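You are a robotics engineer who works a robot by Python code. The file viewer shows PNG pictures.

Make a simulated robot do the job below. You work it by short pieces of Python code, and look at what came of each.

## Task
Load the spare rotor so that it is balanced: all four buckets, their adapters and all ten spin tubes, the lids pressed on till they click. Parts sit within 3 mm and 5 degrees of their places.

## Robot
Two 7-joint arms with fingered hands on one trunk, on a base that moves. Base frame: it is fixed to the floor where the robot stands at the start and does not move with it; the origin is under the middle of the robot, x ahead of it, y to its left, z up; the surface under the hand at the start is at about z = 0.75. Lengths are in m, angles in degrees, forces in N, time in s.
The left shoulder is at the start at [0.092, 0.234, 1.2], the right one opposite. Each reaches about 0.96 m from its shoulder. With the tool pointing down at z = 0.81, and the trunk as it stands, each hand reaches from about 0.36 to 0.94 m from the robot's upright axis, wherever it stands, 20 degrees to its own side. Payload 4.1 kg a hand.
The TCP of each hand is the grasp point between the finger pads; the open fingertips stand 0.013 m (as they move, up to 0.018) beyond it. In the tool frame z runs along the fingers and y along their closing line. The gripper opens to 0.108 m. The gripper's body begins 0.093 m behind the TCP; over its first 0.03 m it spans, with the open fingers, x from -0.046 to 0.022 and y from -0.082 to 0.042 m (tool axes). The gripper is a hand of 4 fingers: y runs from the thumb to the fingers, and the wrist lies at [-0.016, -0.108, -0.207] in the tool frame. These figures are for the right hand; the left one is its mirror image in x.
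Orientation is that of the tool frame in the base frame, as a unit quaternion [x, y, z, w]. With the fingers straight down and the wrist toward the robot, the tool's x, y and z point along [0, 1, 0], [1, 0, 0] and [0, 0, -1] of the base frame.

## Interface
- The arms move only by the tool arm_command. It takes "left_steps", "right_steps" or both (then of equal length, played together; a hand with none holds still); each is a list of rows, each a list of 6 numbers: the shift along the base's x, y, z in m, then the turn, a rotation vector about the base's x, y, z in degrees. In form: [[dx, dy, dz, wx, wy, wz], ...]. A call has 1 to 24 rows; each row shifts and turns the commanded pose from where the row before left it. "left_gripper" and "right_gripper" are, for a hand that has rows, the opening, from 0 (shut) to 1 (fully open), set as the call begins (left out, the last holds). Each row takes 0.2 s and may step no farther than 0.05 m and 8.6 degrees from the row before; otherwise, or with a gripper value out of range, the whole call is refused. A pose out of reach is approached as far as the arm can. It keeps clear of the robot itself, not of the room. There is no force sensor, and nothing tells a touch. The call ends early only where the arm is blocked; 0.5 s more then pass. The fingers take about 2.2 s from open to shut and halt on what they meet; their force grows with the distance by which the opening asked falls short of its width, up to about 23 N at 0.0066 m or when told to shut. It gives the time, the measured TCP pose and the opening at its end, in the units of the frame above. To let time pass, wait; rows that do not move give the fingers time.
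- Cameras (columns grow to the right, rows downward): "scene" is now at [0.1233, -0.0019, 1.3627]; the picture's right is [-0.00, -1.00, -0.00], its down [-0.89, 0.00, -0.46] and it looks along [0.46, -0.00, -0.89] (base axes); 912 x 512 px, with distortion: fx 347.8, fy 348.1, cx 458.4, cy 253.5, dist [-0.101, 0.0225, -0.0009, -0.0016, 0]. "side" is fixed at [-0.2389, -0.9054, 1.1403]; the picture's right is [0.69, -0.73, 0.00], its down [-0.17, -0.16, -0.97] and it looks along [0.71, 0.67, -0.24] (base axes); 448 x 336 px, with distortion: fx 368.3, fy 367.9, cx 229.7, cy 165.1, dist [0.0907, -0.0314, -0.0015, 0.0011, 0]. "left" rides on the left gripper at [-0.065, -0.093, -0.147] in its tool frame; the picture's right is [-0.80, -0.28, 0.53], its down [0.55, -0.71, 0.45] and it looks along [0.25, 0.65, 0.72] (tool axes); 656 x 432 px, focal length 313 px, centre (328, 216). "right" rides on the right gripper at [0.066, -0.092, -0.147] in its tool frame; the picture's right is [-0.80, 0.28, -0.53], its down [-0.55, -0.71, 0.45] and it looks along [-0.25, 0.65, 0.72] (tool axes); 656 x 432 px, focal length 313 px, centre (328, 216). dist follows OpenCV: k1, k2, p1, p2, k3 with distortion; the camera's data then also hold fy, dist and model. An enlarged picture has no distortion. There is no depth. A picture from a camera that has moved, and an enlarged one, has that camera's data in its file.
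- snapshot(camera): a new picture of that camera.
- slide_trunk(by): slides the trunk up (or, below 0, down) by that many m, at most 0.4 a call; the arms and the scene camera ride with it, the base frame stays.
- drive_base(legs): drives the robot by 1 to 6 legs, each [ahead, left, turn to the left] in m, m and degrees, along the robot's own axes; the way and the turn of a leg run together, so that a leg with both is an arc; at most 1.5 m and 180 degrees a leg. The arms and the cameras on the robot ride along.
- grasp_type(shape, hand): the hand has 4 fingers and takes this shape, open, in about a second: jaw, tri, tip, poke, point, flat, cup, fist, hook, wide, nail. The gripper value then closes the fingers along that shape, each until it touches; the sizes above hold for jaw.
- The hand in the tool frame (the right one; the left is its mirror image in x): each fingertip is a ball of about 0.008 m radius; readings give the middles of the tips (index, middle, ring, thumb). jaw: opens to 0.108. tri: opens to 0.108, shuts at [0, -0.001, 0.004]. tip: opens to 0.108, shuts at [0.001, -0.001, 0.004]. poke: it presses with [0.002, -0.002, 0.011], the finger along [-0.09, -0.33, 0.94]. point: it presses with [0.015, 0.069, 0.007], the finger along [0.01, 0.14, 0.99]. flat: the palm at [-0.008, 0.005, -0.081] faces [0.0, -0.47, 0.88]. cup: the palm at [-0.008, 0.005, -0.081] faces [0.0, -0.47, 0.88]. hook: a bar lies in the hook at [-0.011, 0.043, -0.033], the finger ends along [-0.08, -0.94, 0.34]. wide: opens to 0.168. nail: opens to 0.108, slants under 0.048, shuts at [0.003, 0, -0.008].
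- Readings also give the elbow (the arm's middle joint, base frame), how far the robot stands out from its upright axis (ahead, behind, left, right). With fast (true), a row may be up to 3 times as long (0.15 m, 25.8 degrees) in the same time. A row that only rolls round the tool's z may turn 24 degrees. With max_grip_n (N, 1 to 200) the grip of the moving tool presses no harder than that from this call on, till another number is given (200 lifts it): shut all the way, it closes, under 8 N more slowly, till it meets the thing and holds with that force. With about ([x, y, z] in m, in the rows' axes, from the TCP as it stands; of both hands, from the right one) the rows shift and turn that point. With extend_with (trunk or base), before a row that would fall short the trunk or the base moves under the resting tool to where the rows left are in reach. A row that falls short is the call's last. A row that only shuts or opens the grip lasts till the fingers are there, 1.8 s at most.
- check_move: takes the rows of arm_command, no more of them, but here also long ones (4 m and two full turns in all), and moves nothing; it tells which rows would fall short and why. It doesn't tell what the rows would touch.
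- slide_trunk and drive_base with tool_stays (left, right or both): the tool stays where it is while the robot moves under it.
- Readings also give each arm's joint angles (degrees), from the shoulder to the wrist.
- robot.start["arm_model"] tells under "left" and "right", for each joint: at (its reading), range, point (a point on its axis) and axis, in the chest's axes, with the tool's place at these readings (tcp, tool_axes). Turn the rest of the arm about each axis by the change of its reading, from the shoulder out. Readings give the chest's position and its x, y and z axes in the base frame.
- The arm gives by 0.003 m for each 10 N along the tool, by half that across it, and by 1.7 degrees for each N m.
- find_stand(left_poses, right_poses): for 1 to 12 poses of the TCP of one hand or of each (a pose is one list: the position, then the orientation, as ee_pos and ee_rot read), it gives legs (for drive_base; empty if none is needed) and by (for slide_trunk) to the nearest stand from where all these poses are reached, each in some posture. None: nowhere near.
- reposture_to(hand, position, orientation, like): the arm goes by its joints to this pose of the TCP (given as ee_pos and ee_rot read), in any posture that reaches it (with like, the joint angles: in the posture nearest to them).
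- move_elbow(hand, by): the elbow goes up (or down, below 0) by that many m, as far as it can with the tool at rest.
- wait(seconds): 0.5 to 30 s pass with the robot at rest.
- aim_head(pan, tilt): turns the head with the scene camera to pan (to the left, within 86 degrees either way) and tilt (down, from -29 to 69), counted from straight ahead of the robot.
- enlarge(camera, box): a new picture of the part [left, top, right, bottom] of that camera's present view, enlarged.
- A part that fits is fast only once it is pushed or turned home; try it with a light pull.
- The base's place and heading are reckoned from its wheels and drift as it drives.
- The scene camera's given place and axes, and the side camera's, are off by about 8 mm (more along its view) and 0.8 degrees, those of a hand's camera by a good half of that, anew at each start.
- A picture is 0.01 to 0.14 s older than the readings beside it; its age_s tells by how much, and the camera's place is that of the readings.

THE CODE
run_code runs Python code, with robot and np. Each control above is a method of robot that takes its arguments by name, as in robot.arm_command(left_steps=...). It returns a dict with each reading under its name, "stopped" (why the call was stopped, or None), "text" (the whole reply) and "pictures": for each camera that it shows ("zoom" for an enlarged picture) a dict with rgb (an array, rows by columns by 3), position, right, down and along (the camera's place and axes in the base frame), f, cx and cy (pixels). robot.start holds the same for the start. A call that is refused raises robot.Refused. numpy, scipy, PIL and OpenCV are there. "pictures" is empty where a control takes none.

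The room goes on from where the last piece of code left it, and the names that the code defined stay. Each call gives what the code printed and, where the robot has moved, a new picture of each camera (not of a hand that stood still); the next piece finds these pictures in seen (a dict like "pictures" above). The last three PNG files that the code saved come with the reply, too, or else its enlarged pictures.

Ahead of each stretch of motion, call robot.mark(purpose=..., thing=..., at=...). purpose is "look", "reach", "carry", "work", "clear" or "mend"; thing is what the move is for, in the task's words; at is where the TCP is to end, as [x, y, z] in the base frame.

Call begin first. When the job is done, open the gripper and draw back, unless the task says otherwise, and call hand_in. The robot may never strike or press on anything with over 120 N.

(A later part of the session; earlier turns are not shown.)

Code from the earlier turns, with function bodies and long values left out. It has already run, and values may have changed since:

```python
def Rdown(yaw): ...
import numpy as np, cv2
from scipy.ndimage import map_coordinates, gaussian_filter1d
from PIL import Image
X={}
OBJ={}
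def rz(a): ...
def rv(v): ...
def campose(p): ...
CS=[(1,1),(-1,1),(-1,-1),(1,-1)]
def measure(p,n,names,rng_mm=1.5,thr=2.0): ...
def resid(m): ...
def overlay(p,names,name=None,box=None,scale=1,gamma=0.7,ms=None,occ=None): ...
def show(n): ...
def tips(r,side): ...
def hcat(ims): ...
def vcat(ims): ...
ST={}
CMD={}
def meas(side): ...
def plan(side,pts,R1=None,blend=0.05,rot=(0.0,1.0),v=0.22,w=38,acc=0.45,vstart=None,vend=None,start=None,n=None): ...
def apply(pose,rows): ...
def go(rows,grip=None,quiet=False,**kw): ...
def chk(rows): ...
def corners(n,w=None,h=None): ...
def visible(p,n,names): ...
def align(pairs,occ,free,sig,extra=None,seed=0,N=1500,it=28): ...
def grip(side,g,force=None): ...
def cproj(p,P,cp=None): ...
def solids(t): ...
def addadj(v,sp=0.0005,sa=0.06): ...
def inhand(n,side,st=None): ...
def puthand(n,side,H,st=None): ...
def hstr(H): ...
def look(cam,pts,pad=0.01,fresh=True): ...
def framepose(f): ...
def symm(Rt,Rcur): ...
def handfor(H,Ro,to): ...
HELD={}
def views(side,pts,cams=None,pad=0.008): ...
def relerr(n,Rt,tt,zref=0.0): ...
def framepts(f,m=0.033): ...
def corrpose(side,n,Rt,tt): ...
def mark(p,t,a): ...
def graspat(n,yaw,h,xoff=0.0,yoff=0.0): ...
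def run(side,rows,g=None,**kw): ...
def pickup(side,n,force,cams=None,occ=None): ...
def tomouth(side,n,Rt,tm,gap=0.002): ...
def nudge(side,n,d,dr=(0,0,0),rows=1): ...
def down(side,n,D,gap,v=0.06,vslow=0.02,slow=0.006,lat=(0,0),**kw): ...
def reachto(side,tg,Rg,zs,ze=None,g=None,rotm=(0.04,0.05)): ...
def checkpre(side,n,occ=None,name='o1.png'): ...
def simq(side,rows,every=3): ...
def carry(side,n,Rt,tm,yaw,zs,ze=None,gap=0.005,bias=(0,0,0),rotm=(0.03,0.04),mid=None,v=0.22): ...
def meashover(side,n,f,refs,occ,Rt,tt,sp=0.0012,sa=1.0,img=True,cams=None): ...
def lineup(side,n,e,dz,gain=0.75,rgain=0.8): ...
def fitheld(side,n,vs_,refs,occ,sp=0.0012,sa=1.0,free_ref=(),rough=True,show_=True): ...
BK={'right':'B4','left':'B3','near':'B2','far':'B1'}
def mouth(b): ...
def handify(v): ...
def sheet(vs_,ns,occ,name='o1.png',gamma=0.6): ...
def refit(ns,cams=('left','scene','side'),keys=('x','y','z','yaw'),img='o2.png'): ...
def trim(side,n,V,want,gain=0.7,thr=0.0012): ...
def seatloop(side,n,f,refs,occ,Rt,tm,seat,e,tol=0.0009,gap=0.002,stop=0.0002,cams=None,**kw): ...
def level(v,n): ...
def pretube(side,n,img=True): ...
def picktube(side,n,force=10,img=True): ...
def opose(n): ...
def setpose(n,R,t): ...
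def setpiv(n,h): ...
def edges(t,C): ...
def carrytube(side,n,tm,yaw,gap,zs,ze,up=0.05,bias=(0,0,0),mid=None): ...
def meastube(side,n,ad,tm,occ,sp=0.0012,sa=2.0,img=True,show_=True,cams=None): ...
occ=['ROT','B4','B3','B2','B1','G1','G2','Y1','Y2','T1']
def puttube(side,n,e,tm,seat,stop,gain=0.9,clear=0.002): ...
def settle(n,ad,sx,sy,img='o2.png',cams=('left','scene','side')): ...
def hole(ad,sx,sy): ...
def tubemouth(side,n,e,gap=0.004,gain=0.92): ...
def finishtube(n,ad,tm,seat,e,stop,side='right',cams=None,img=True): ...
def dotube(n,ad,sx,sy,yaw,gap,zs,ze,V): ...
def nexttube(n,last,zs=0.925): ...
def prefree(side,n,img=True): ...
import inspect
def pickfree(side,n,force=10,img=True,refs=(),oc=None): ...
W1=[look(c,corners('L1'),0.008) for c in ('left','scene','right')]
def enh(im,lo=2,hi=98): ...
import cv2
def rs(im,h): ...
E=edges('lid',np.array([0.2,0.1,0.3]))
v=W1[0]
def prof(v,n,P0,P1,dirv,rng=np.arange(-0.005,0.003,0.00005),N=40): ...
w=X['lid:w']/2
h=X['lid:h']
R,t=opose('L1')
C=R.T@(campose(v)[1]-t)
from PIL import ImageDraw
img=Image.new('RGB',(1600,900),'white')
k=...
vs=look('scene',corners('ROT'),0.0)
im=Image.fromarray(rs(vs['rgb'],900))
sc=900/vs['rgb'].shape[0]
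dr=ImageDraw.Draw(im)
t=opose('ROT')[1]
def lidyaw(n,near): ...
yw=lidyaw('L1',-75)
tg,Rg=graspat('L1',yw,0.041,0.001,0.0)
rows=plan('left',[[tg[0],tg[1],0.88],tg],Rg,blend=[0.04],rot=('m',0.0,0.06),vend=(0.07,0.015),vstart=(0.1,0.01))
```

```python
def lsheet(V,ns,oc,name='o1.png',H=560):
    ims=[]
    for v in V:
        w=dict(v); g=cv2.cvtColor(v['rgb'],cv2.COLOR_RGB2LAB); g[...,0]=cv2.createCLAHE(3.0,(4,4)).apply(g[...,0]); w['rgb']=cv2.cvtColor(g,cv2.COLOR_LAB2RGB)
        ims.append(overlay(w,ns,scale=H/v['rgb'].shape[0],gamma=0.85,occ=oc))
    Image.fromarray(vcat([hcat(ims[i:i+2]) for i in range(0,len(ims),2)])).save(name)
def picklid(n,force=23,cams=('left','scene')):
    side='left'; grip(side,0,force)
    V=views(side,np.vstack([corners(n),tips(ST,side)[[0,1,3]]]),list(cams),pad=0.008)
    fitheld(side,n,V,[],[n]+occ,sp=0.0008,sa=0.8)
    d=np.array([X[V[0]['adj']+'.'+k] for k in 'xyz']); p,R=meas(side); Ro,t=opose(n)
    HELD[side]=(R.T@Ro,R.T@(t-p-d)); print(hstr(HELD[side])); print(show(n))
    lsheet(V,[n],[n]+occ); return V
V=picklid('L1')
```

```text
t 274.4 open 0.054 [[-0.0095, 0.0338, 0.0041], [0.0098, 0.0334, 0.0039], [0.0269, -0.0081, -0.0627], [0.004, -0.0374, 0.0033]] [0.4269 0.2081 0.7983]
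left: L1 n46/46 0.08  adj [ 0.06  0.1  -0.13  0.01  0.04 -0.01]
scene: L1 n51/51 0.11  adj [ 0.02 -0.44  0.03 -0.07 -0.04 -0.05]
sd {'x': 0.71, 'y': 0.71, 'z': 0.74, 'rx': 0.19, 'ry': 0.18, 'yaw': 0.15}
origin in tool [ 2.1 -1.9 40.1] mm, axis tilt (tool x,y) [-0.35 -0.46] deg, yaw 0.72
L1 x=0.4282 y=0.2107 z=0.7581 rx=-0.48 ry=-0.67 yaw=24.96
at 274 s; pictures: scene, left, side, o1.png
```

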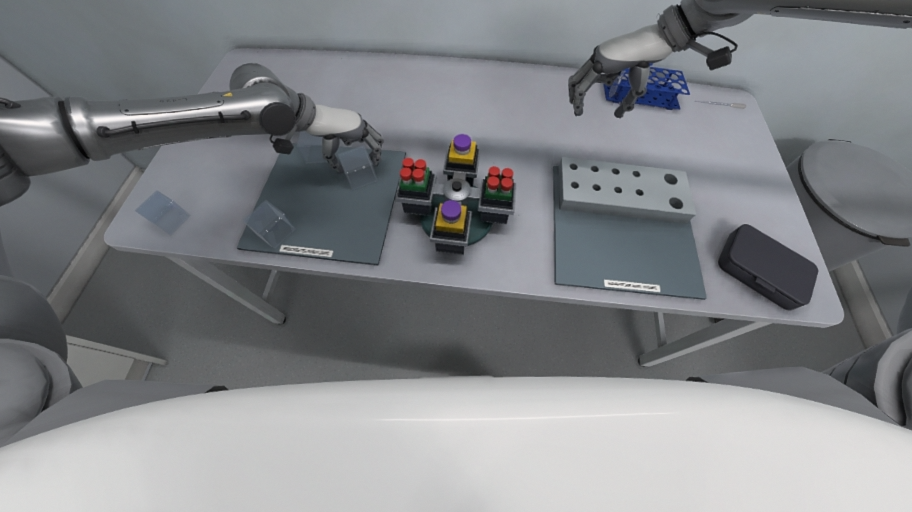

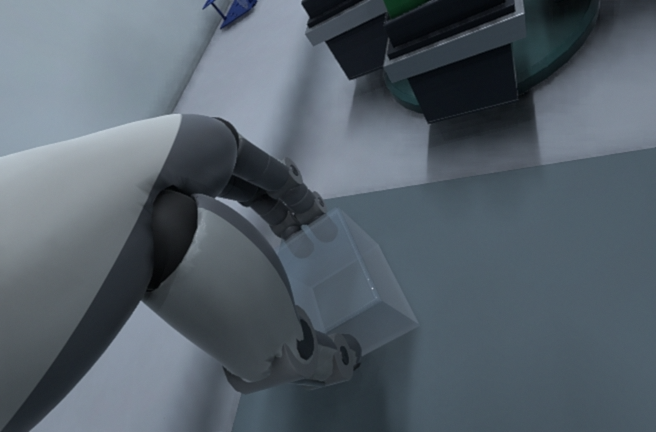

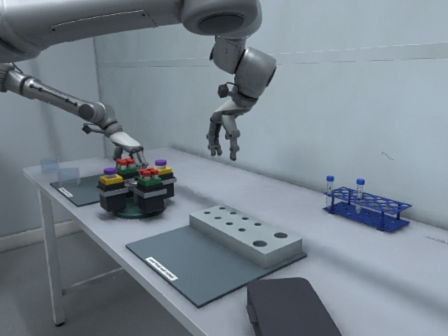

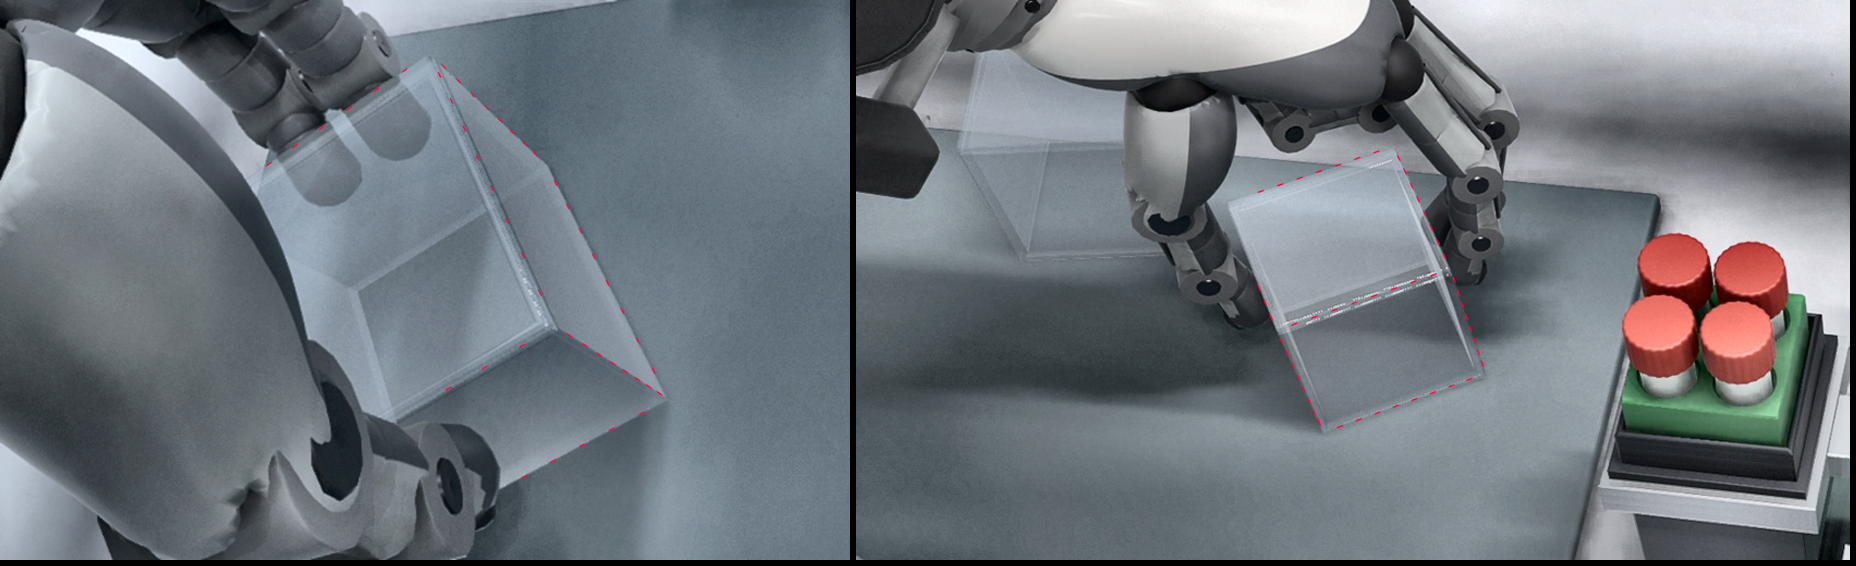

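```python
def lidtarget(b):
    R,t=opose(b); return rz(X[b+'.yaw']),t+[0,0,X['bucket:h']],t+[0,0,X['bucket:zf1']]
def lidrows(n,b,yaw,gap,zs=0.955,ze=0.955,up=0.07,bias=(0,0,0),mid=None):
    H=HELD['left']; Rt,tm,seat=lidtarget(b)
    ph,Rh=handfor(H,symm(Rt,Rdown(yaw)@H[0]),tm+[0,0,gap]); ph=ph+bias; p0=CMD['left'][0]
    pts=[[p0[0],p0[1],zs]]+([mid] if mid is not None else [])+[[ph[0],ph[1],ze],ph]
    rows=plan('left',pts,Rh,blend=[(up,0.08)]+([0.12] if mid is not None else [])+[(0.06,(ze-ph[2])*0.7)],rot=('m',0.03,0.03),vend=(0.05,0.01),vstart=(0.1,0.01))
    # clearance of the lid's lower rim over the loaded buckets
    P=CMD['left']; worst=1
    for r in rows:
        for u in range(4):
            P=apply(P,[r/4]); o=P[0]+P[1]@H[1]
            for bb in ('B1','B2','B3','B4'):
                dd=np.linalg.norm(o[:2]-opose(bb)[1][:2])
                if dd<0.09 and not(bb==b and dd<0.003): worst=min(worst,o[2]-(0.8925 if bb in LID else 0.886))
    print('rows',len(rows),'least clearance mm',round(worst*1e3,1),chk({'left':rows}).split('\n')[0]); return rows,worst
LID={}
def measlid(n,b,ref='rim',sp=0.0012,sa=1.0,cams=('left','right','scene','side'),show_=True,img=True):
    Rt,tm,seat=lidtarget(b); f={v:k for k,v in BK.items()}[b]
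    V=views('left',np.vstack([corners(n),framepts(f)]),list(cams),pad=0.008)
    oc=occ+([n] if n not in occ else [])
    fitheld('left',n,V,[m for m in occ if m!=n and OBJ[m]!='lid'],oc,sp=sp,sa=sa,show_=False)
    e=relerr(n,Rt,tm if ref=='rim' else seat); print(hstr(inhand(n,'left')))
    if img: lsheet(V,[n,b],oc)
    return V,e
rows,worst=lidrows('L1','B4',-98,0.041)
simq('left',rows)
if worst>0.004:
    Rt,tm,seat=lidtarget('B4')
    mark('carry','first lid onto the right bucket',seat+[0,0,HELD['left'][1][2]])
    run('left',rows); print(ST['left_fingertips']); puthand('L1','left',HELD['left'])
    V,e=measlid('L1','B4')
```

```text
rows 13 least clearance mm 16.8 every row is in reach
0 [0.4276 0.2089 0.8097] [ 62.  63. -80. 105.  88. -34. -15.] 0.0002
3 [0.4244 0.2006 0.9238] [ 71.  68. -75. 109. 103. -46. -23.] 0.0
6 [0.38   0.0877 0.955 ] [ 77.  59. -74. 115. 101. -49. -19.] 0.0
9 [ 0.3319 -0.0349  0.9547] [ 82.  45. -76. 115.  97. -49. -14.] 0.0
12 [ 0.3152 -0.0773  0.9322] [ 82.  39. -79. 114.  92. -47. -10.] 0.0001
left t 278.2 pos [ 0.315  -0.0783  0.9318] yaw -98.6 err mm [-0.2 -1.  -0.4] deg [-0.13  0.15  0.09] open 0.0495 q [82.0, 38.3, -78.9, 114.3, 91.8, -46.9, -9.4] elbow [0.2552, 0.3556, 1.1875] chest [-0.1921, -0.001, 1.1818]
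[[-0.0103, 0.0325, 0.0044], [0.0097, 0.033, 0.0035], [0.0272, -0.0038, -0.07], [0.004, -0.0374, 0.0033]]
offset from target (base axes) mm [-0.41 -1.39 38.22] turn deg [ 0.04  0.4  -0.93]
origin in tool [ 2.1 -1.6 42.4] mm, axis tilt (tool x,y) [-0.08 -0.32] deg, yaw -0.30
at 278 s; pictures: scene, left, side, o1.png
```

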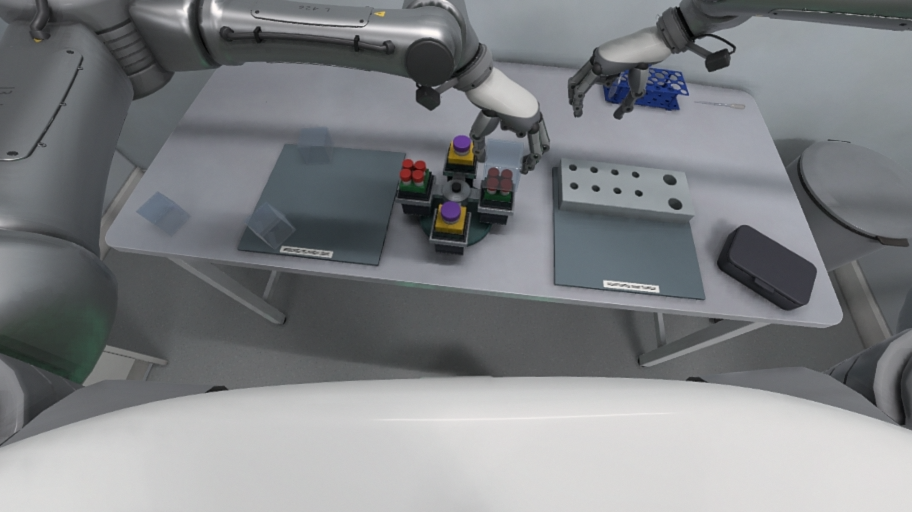

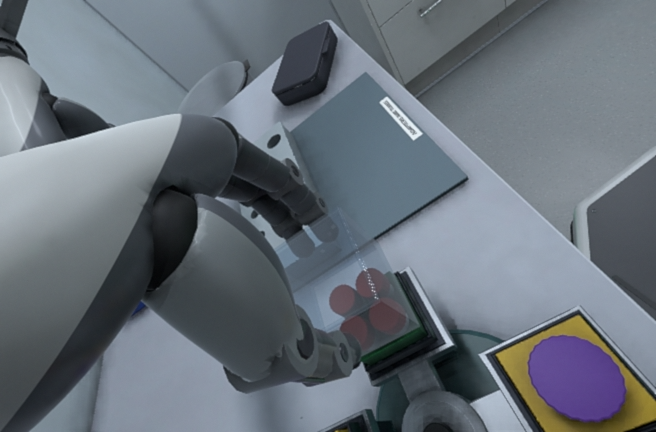

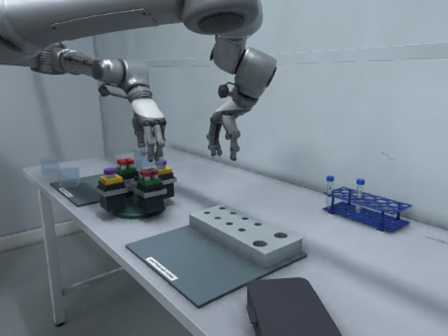

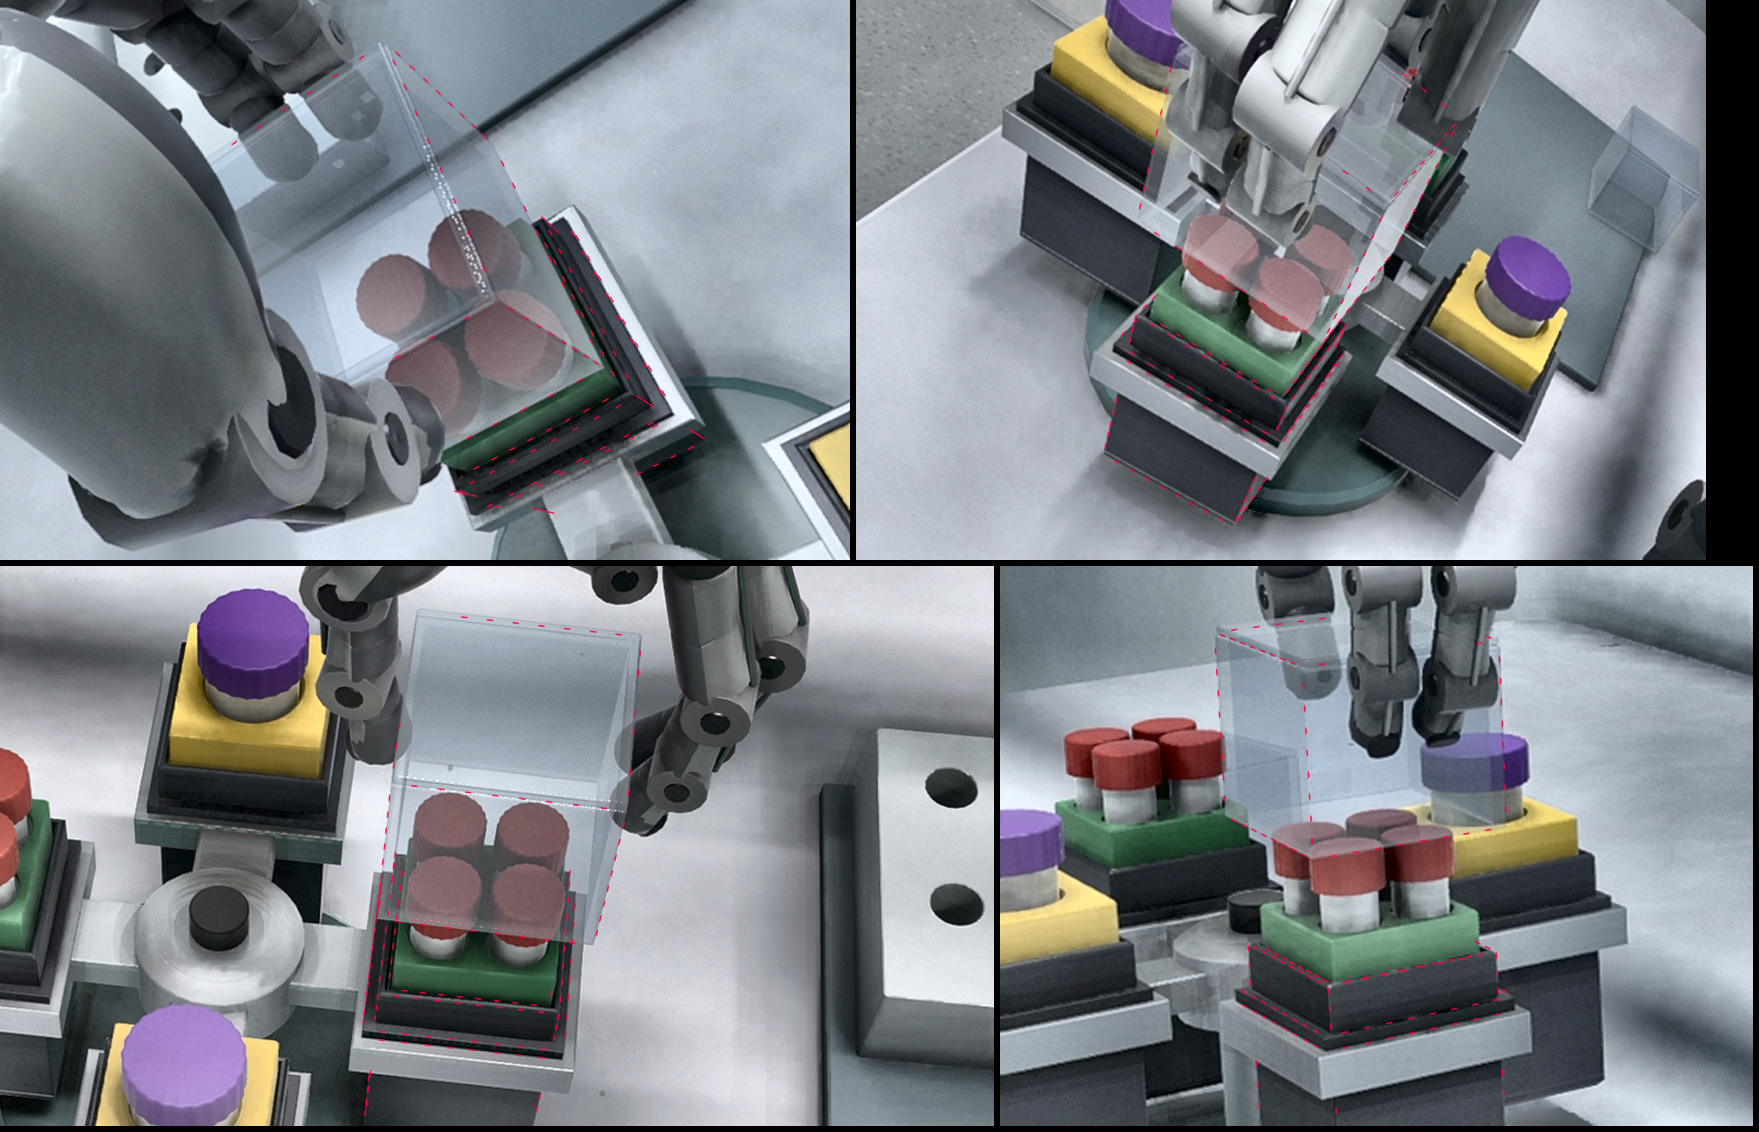

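```python
def lidlower(n,e,gap=0.003,gain=0.85,rgain=0.9):
    side='left'; d,a=e; HELD[side]=inhand(n,side); R0,t0=opose(n); pm=meas(side)[0]
    dr=-a*rgain; dr[np.abs(dr)<0.2]=0; D=rv(dr); lat=np.r_[-d[:2]*gain,0]; dz=d[2]-gap; sh=lat+D@(pm-t0)-(pm-t0)
    fl=np.array([0.55,0.35,0.1,0]); fz=np.array([0.18,0.32,0.32,0.18])
    if dz<0.014: fl=np.array([0.65,0.35]); fz=np.array([0.5,0.5])
    rows=np.c_[fl[:,None]*sh+fz[:,None]*[0,0,-dz],fl[:,None]*dr]
    go({side:rows}); setpose(n,D@R0,t0+lat-[0,0,dz]); print(ST['left_fingertips'])
lidlower('L1',e,gap=0.004)
V,e=measlid('L1','B4',sp=0.001,sa=0.6)
```

```text
left t 279.5 pos [ 0.3155 -0.0767  0.8985] yaw -97.6 err mm [ 0.2 -0.5  0.5] deg [-0.06 -0.07  0.29] open 0.0495 q [79.1, 37.5, -81.3, 114.0, 86.1, -45.0, -7.8] elbow [0.2536, 0.3564, 1.1689] chest [-0.192, -0.001, 1.1818]
[[-0.0103, 0.0325, 0.0044], [0.0097, 0.033, 0.0035], [0.0272, -0.0038, -0.07], [0.004, -0.0374, 0.0033]]
offset from target (base axes) mm [1.61 1.01 4.29] turn deg [ 0.25 -0.12  0.22]
origin in tool [ 3.1 -2.4 43.1] mm, axis tilt (tool x,y) [-0.  -0.2] deg, yaw -0.18
at 280 s; pictures: scene, left, side, o1.png
```

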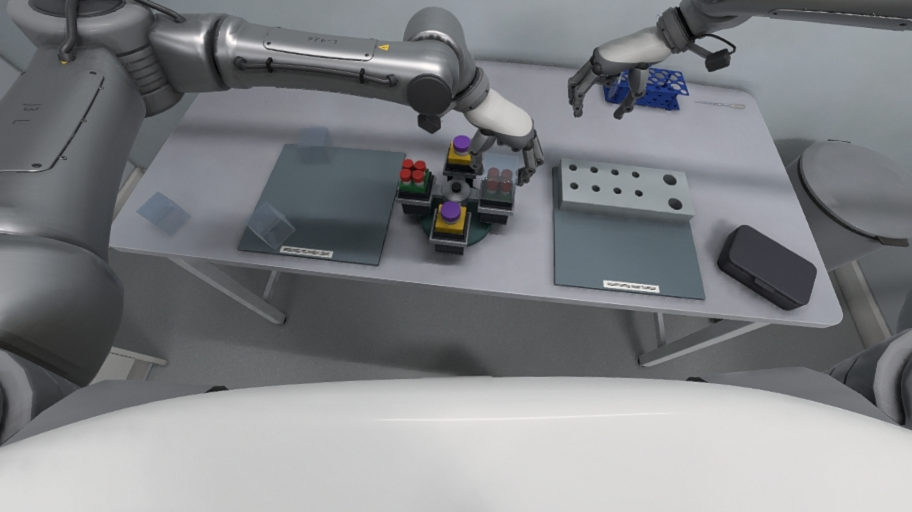

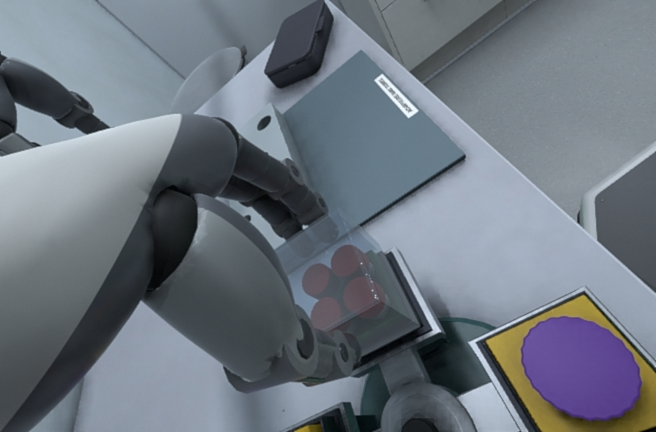

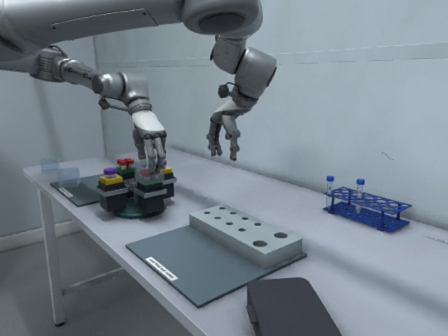

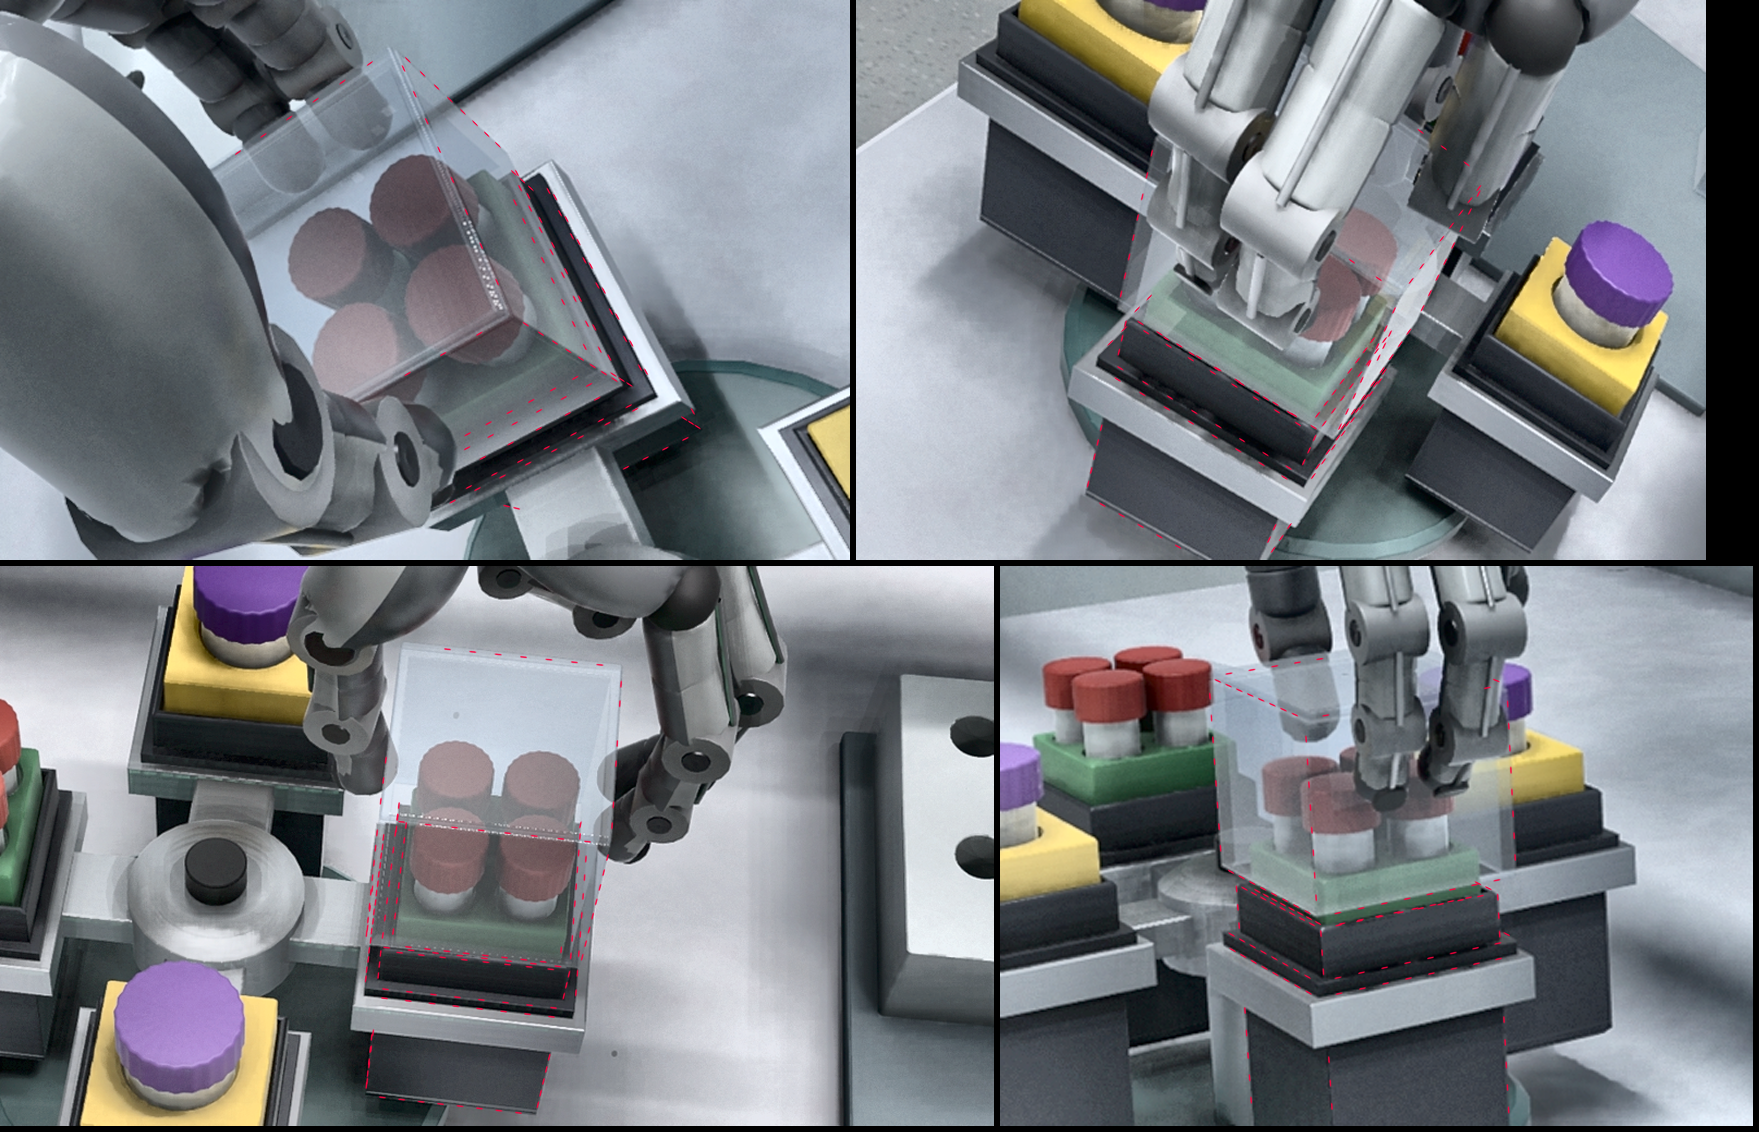

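```python
def lidzoom(n,b,cams=('left','right','scene','side'),name='o2.png',ov=True,H=520):
    R,t=opose(b); pts=np.array([(a*0.031,c*0.031,z) for a,c in CS for z in (0.058,0.083)])@R.T+t
    W=[look(c,pts,0.001) for c in cams]; oc=occ+([n] if n not in occ else [])
    for v in W:
        if v['cam']!='side':
            a=addadj(v,0.0008,0.1); align([(v,r) for r in oc if OBJ[r]!='lid'],oc,a[:3],[0.0012]*3,N=600,it=18)
    lsheet(W,[n,b] if ov else [],oc,name,H); return W
W=lidzoom('L1','B4')
oc=occ+['L1']
for v in V:
    for o in ('L1','B4'):
        m=measure(v,o,oc,0.6)
        if m: r=resid(m); print(v['cam'],o,len(r),len(visible(v,o,oc)[0]),np.median(np.abs(r)).round(2))
```

```text
left L1 46 46 0.08
left B4 45 75 0.12
right L1 47 53 0.07
right B4 87 92 0.16
scene L1 50 51 0.24
scene B4 101 113 0.11
side L1 55 56 0.09
side B4 89 89 0.14
at 280 s; pictures: o2.png
```

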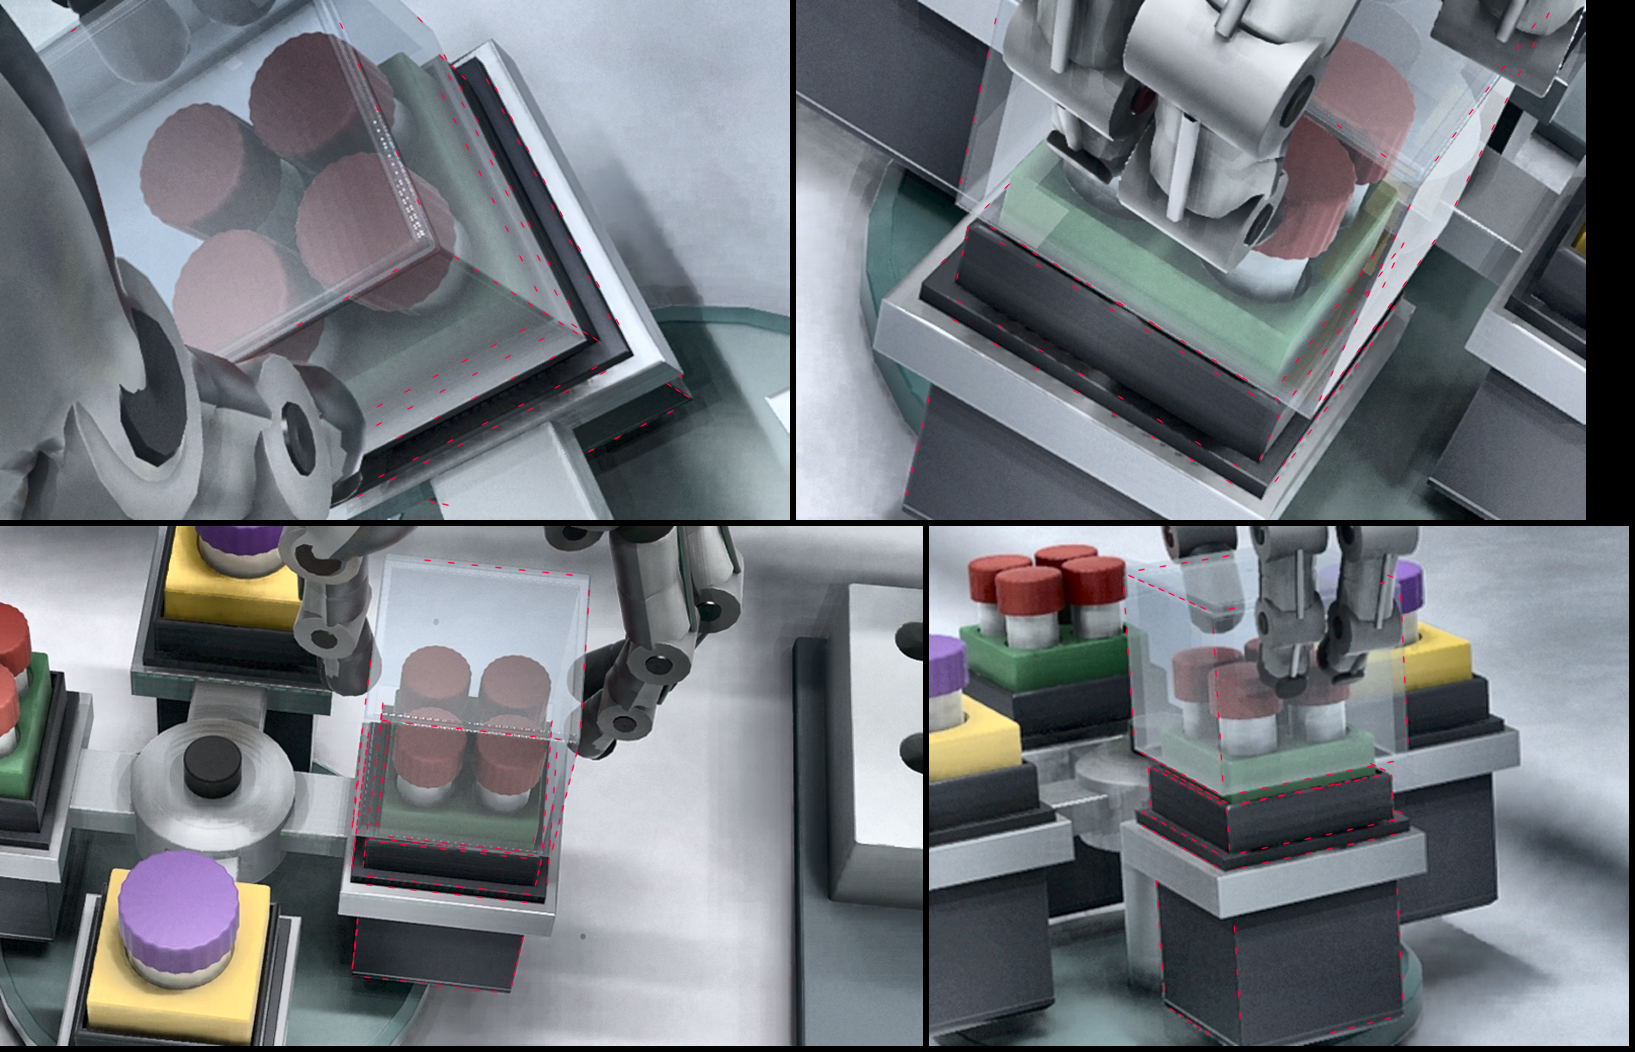

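```python
lidlower('L1',e,gap=0.002,gain=0.72,rgain=0.7)
V,e=measlid('L1','B4',sp=0.0008,sa=0.5)
```

```text
left t 280.4 pos [ 0.316  -0.078   0.8958] yaw -97.6 err mm [ 1.9 -1.1  0.1] deg [-0.06 -0.07  0.29] open 0.0495 q [78.9, 37.3, -81.5, 114.1, 85.5, -44.8, -7.4] elbow [0.2531, 0.3549, 1.1664] chest [-0.192, -0.0011, 1.1818]
[[-0.0103, 0.0325, 0.0044], [0.0097, 0.033, 0.0035], [0.0272, -0.0038, -0.07], [0.004, -0.0374, 0.0033]]
offset from target (base axes) mm [0.11 0.1  1.73] turn deg [ 0.06 -0.26  0.17]
origin in tool [ 1.1 -2.5 43. ] mm, axis tilt (tool x,y) [-0.16 -0.38] deg, yaw -0.24
at 280 s; pictures: scene, side, o1.png
```

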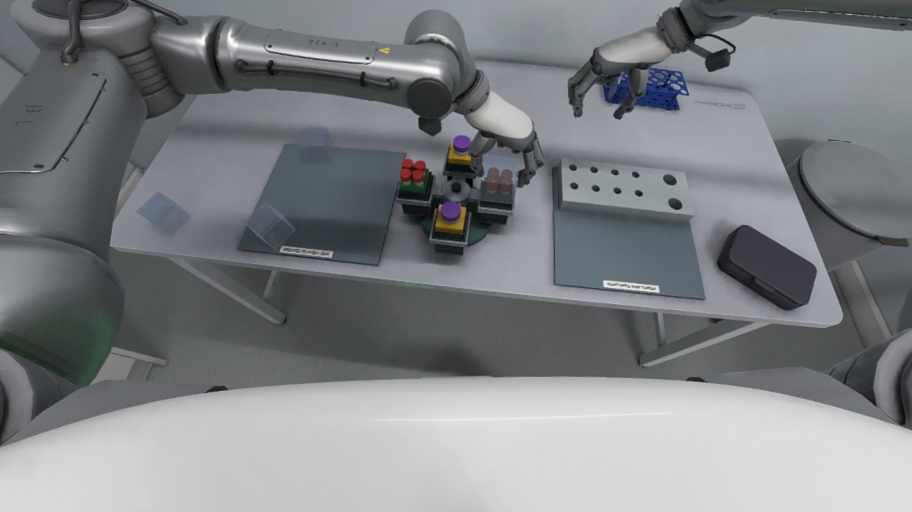

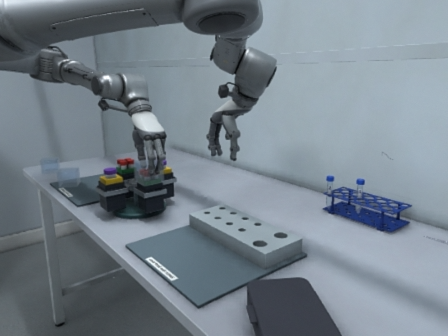

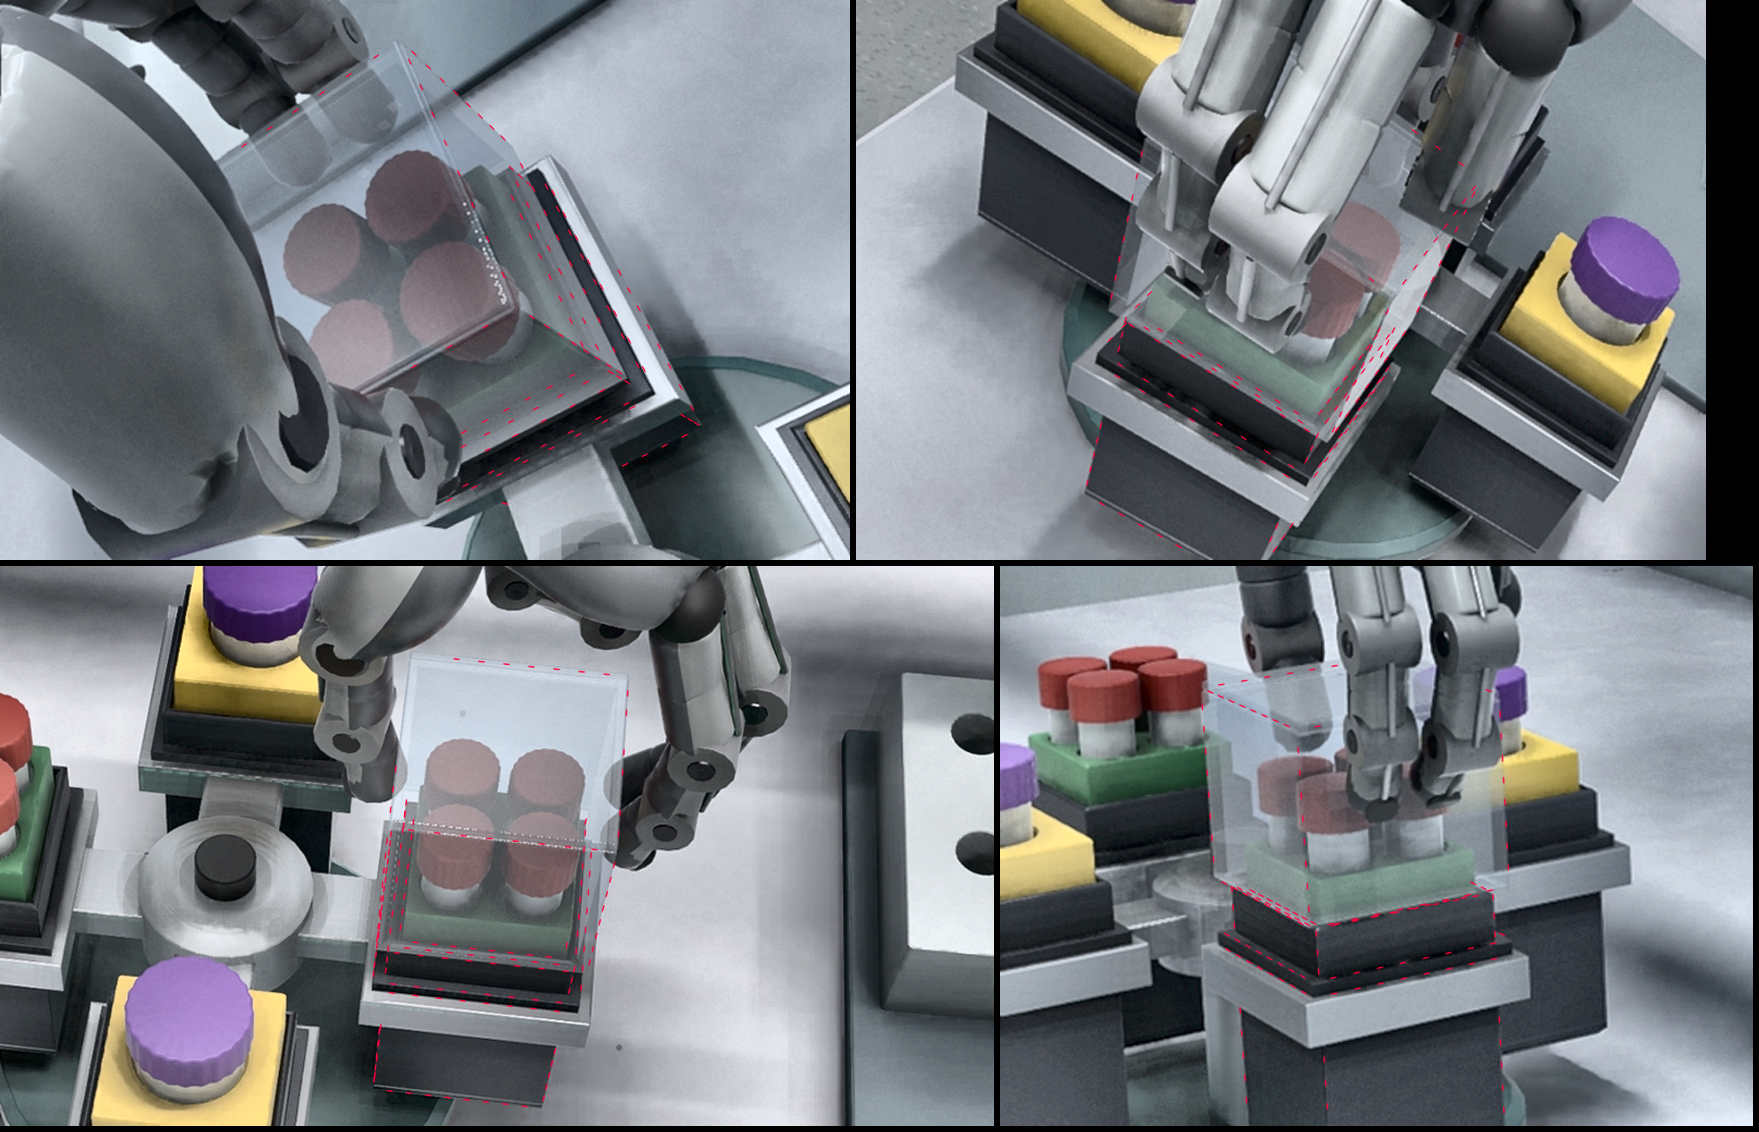

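```python
def vrows(dzs): return np.array([[0,0,d,0,0,0] for d in dzs],float)
Rt,tm,seat=lidtarget('B4'); R0,t0=opose('L1'); D=t0[2]-seat[2]; print(D)
go({'left':vrows(-D*np.array([0.2,0.22,0.24,0.2,0.14]))}); print(ST['left_fingertips'])
setpose('L1',R0,t0-[0,0,D])
V,e=measlid('L1','B4',ref='seat',sp=0.001,sa=0.5)
```

```text
0.015041098271071807
left t 281.9 pos [ 0.314  -0.0779  0.8805] yaw -97.6 err mm [-0.1 -1.  -0.2] deg [-0.18 -0.18  0.29] open 0.0495 q [77.5, 36.9, -82.3, 113.7, 83.8, -44.1, -7.6] elbow [0.2529, 0.3583, 1.1535] chest [-0.1921, -0.0012, 1.1818]
[[-0.0103, 0.0325, 0.0044], [0.0097, 0.033, 0.0035], [0.0272, -0.0038, -0.07], [0.004, -0.0374, 0.0033]]
offset from target (base axes) mm [-0.34  0.4   0.11] turn deg [-0.04 -1.01  0.13]
origin in tool [ 2.5 -3.  42.6] mm, axis tilt (tool x,y) [-0.8  -0.26] deg, yaw -0.28
at 282 s; pictures: scene, left, side, o1.png
```

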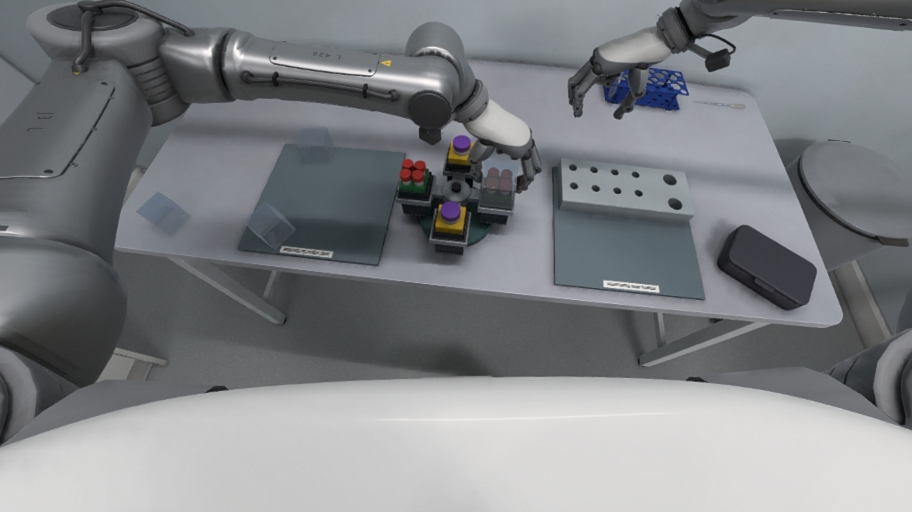

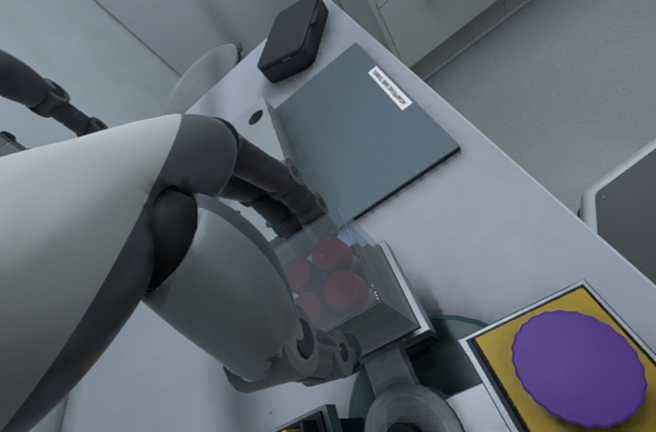

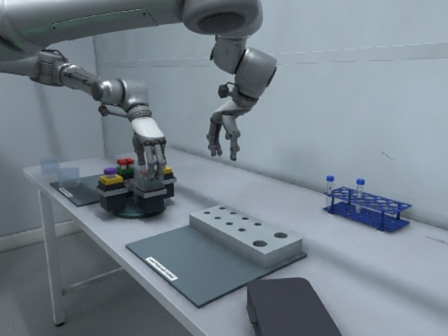

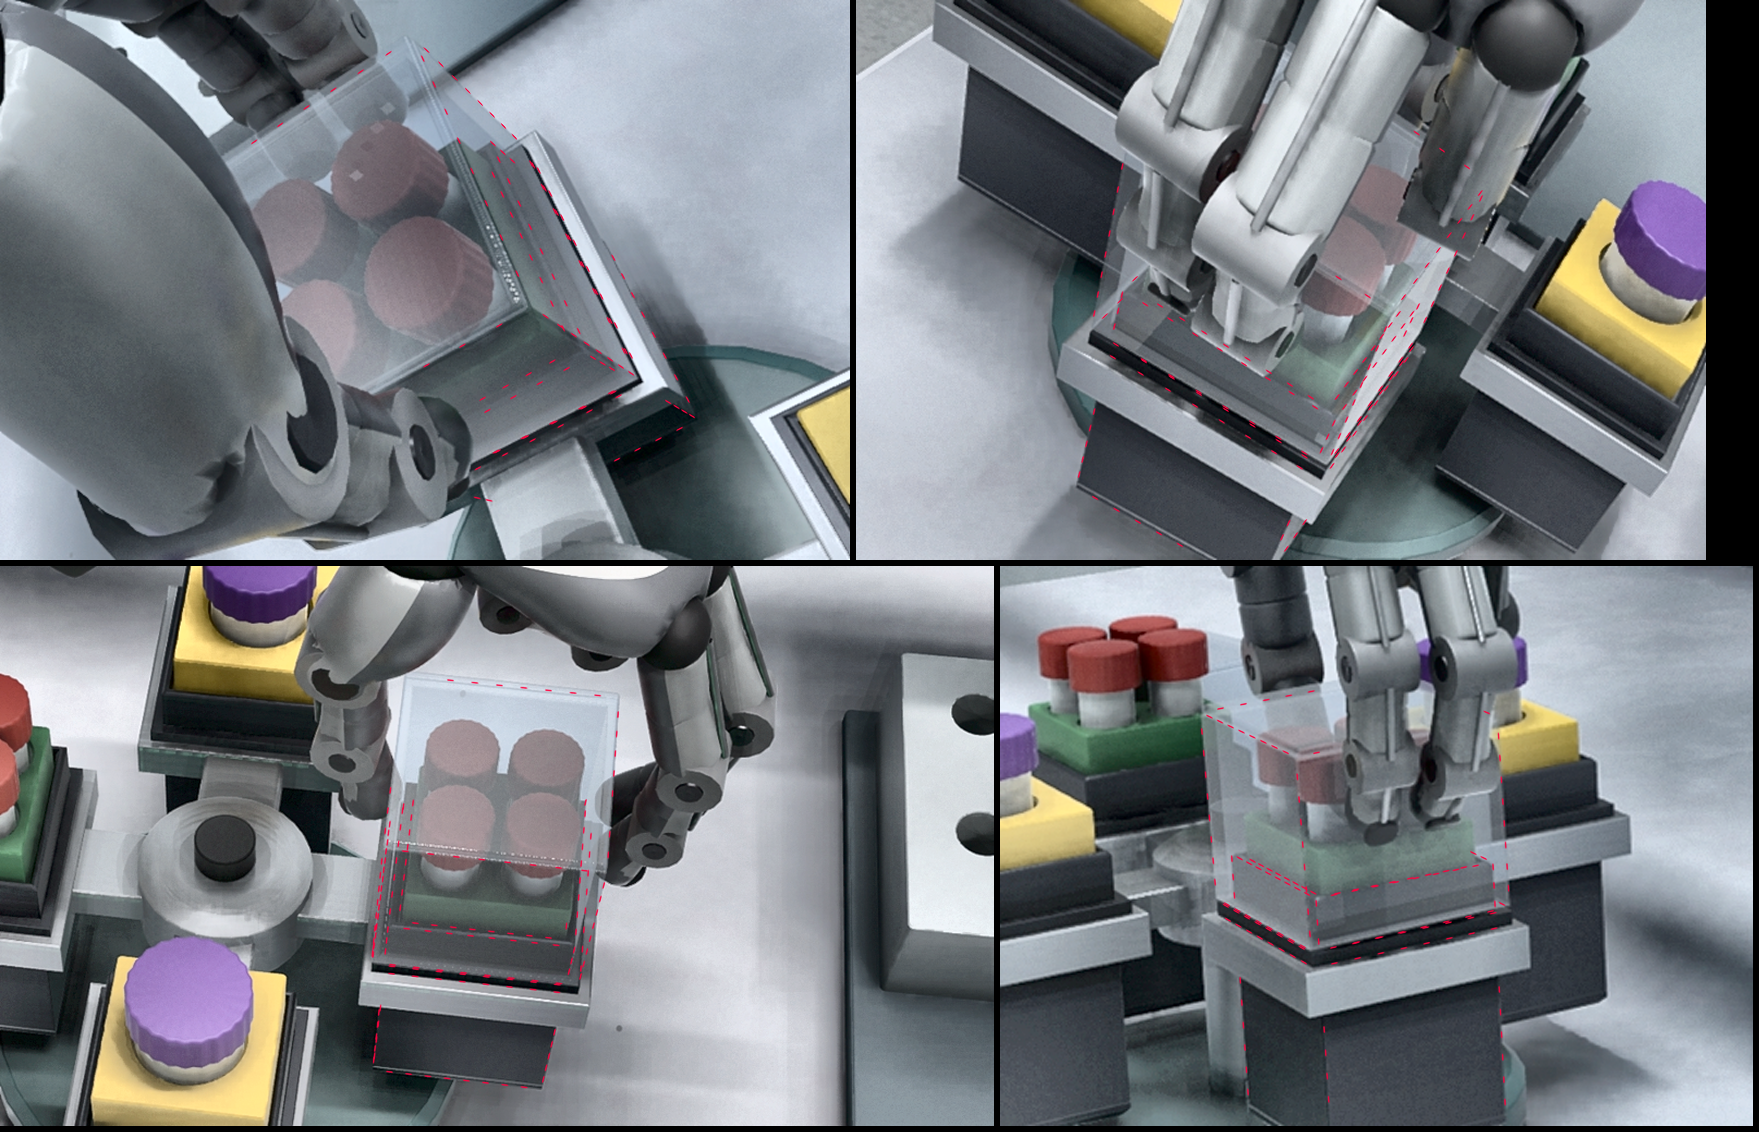

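```python
z_touch=CMD['left'][0][2]
mark('work','press the first lid home on the right bucket',CMD['left'][0]-[0,0,0.001])
r=go({'left':vrows([-0.0025,-0.0022,-0.0018,0])}); print(ST['left_fingertips'],r['stopped'])
V,e=measlid('L1','B4',ref='seat',sp=0.0008,sa=0.5)
```

```text
left t 283.3 pos [ 0.3145 -0.0773  0.8792] yaw -97.5 err mm [ 0.4 -0.4  5. ] deg [-0.31 -0.4   0.4 ] open 0.0497 q [77.3, 36.7, -82.4, 113.5, 83.4, -43.9, -7.5] elbow [0.2549, 0.3558, 1.153] chest [-0.1921, -0.0006, 1.182]
[[-0.0098, 0.0319, 0.0046], [0.0097, 0.033, 0.0035], [0.0272, -0.0038, -0.07], [0.004, -0.0374, 0.0033]] None
offset from target (base axes) mm [-0.22  0.01 -0.75] turn deg [-0.18 -0.49  0.26]
origin in tool [ 2.1 -2.  42.2] mm, axis tilt (tool x,y) [-0.07 -0.37] deg, yaw -0.26
at 283 s; pictures: scene, side, o1.png
```

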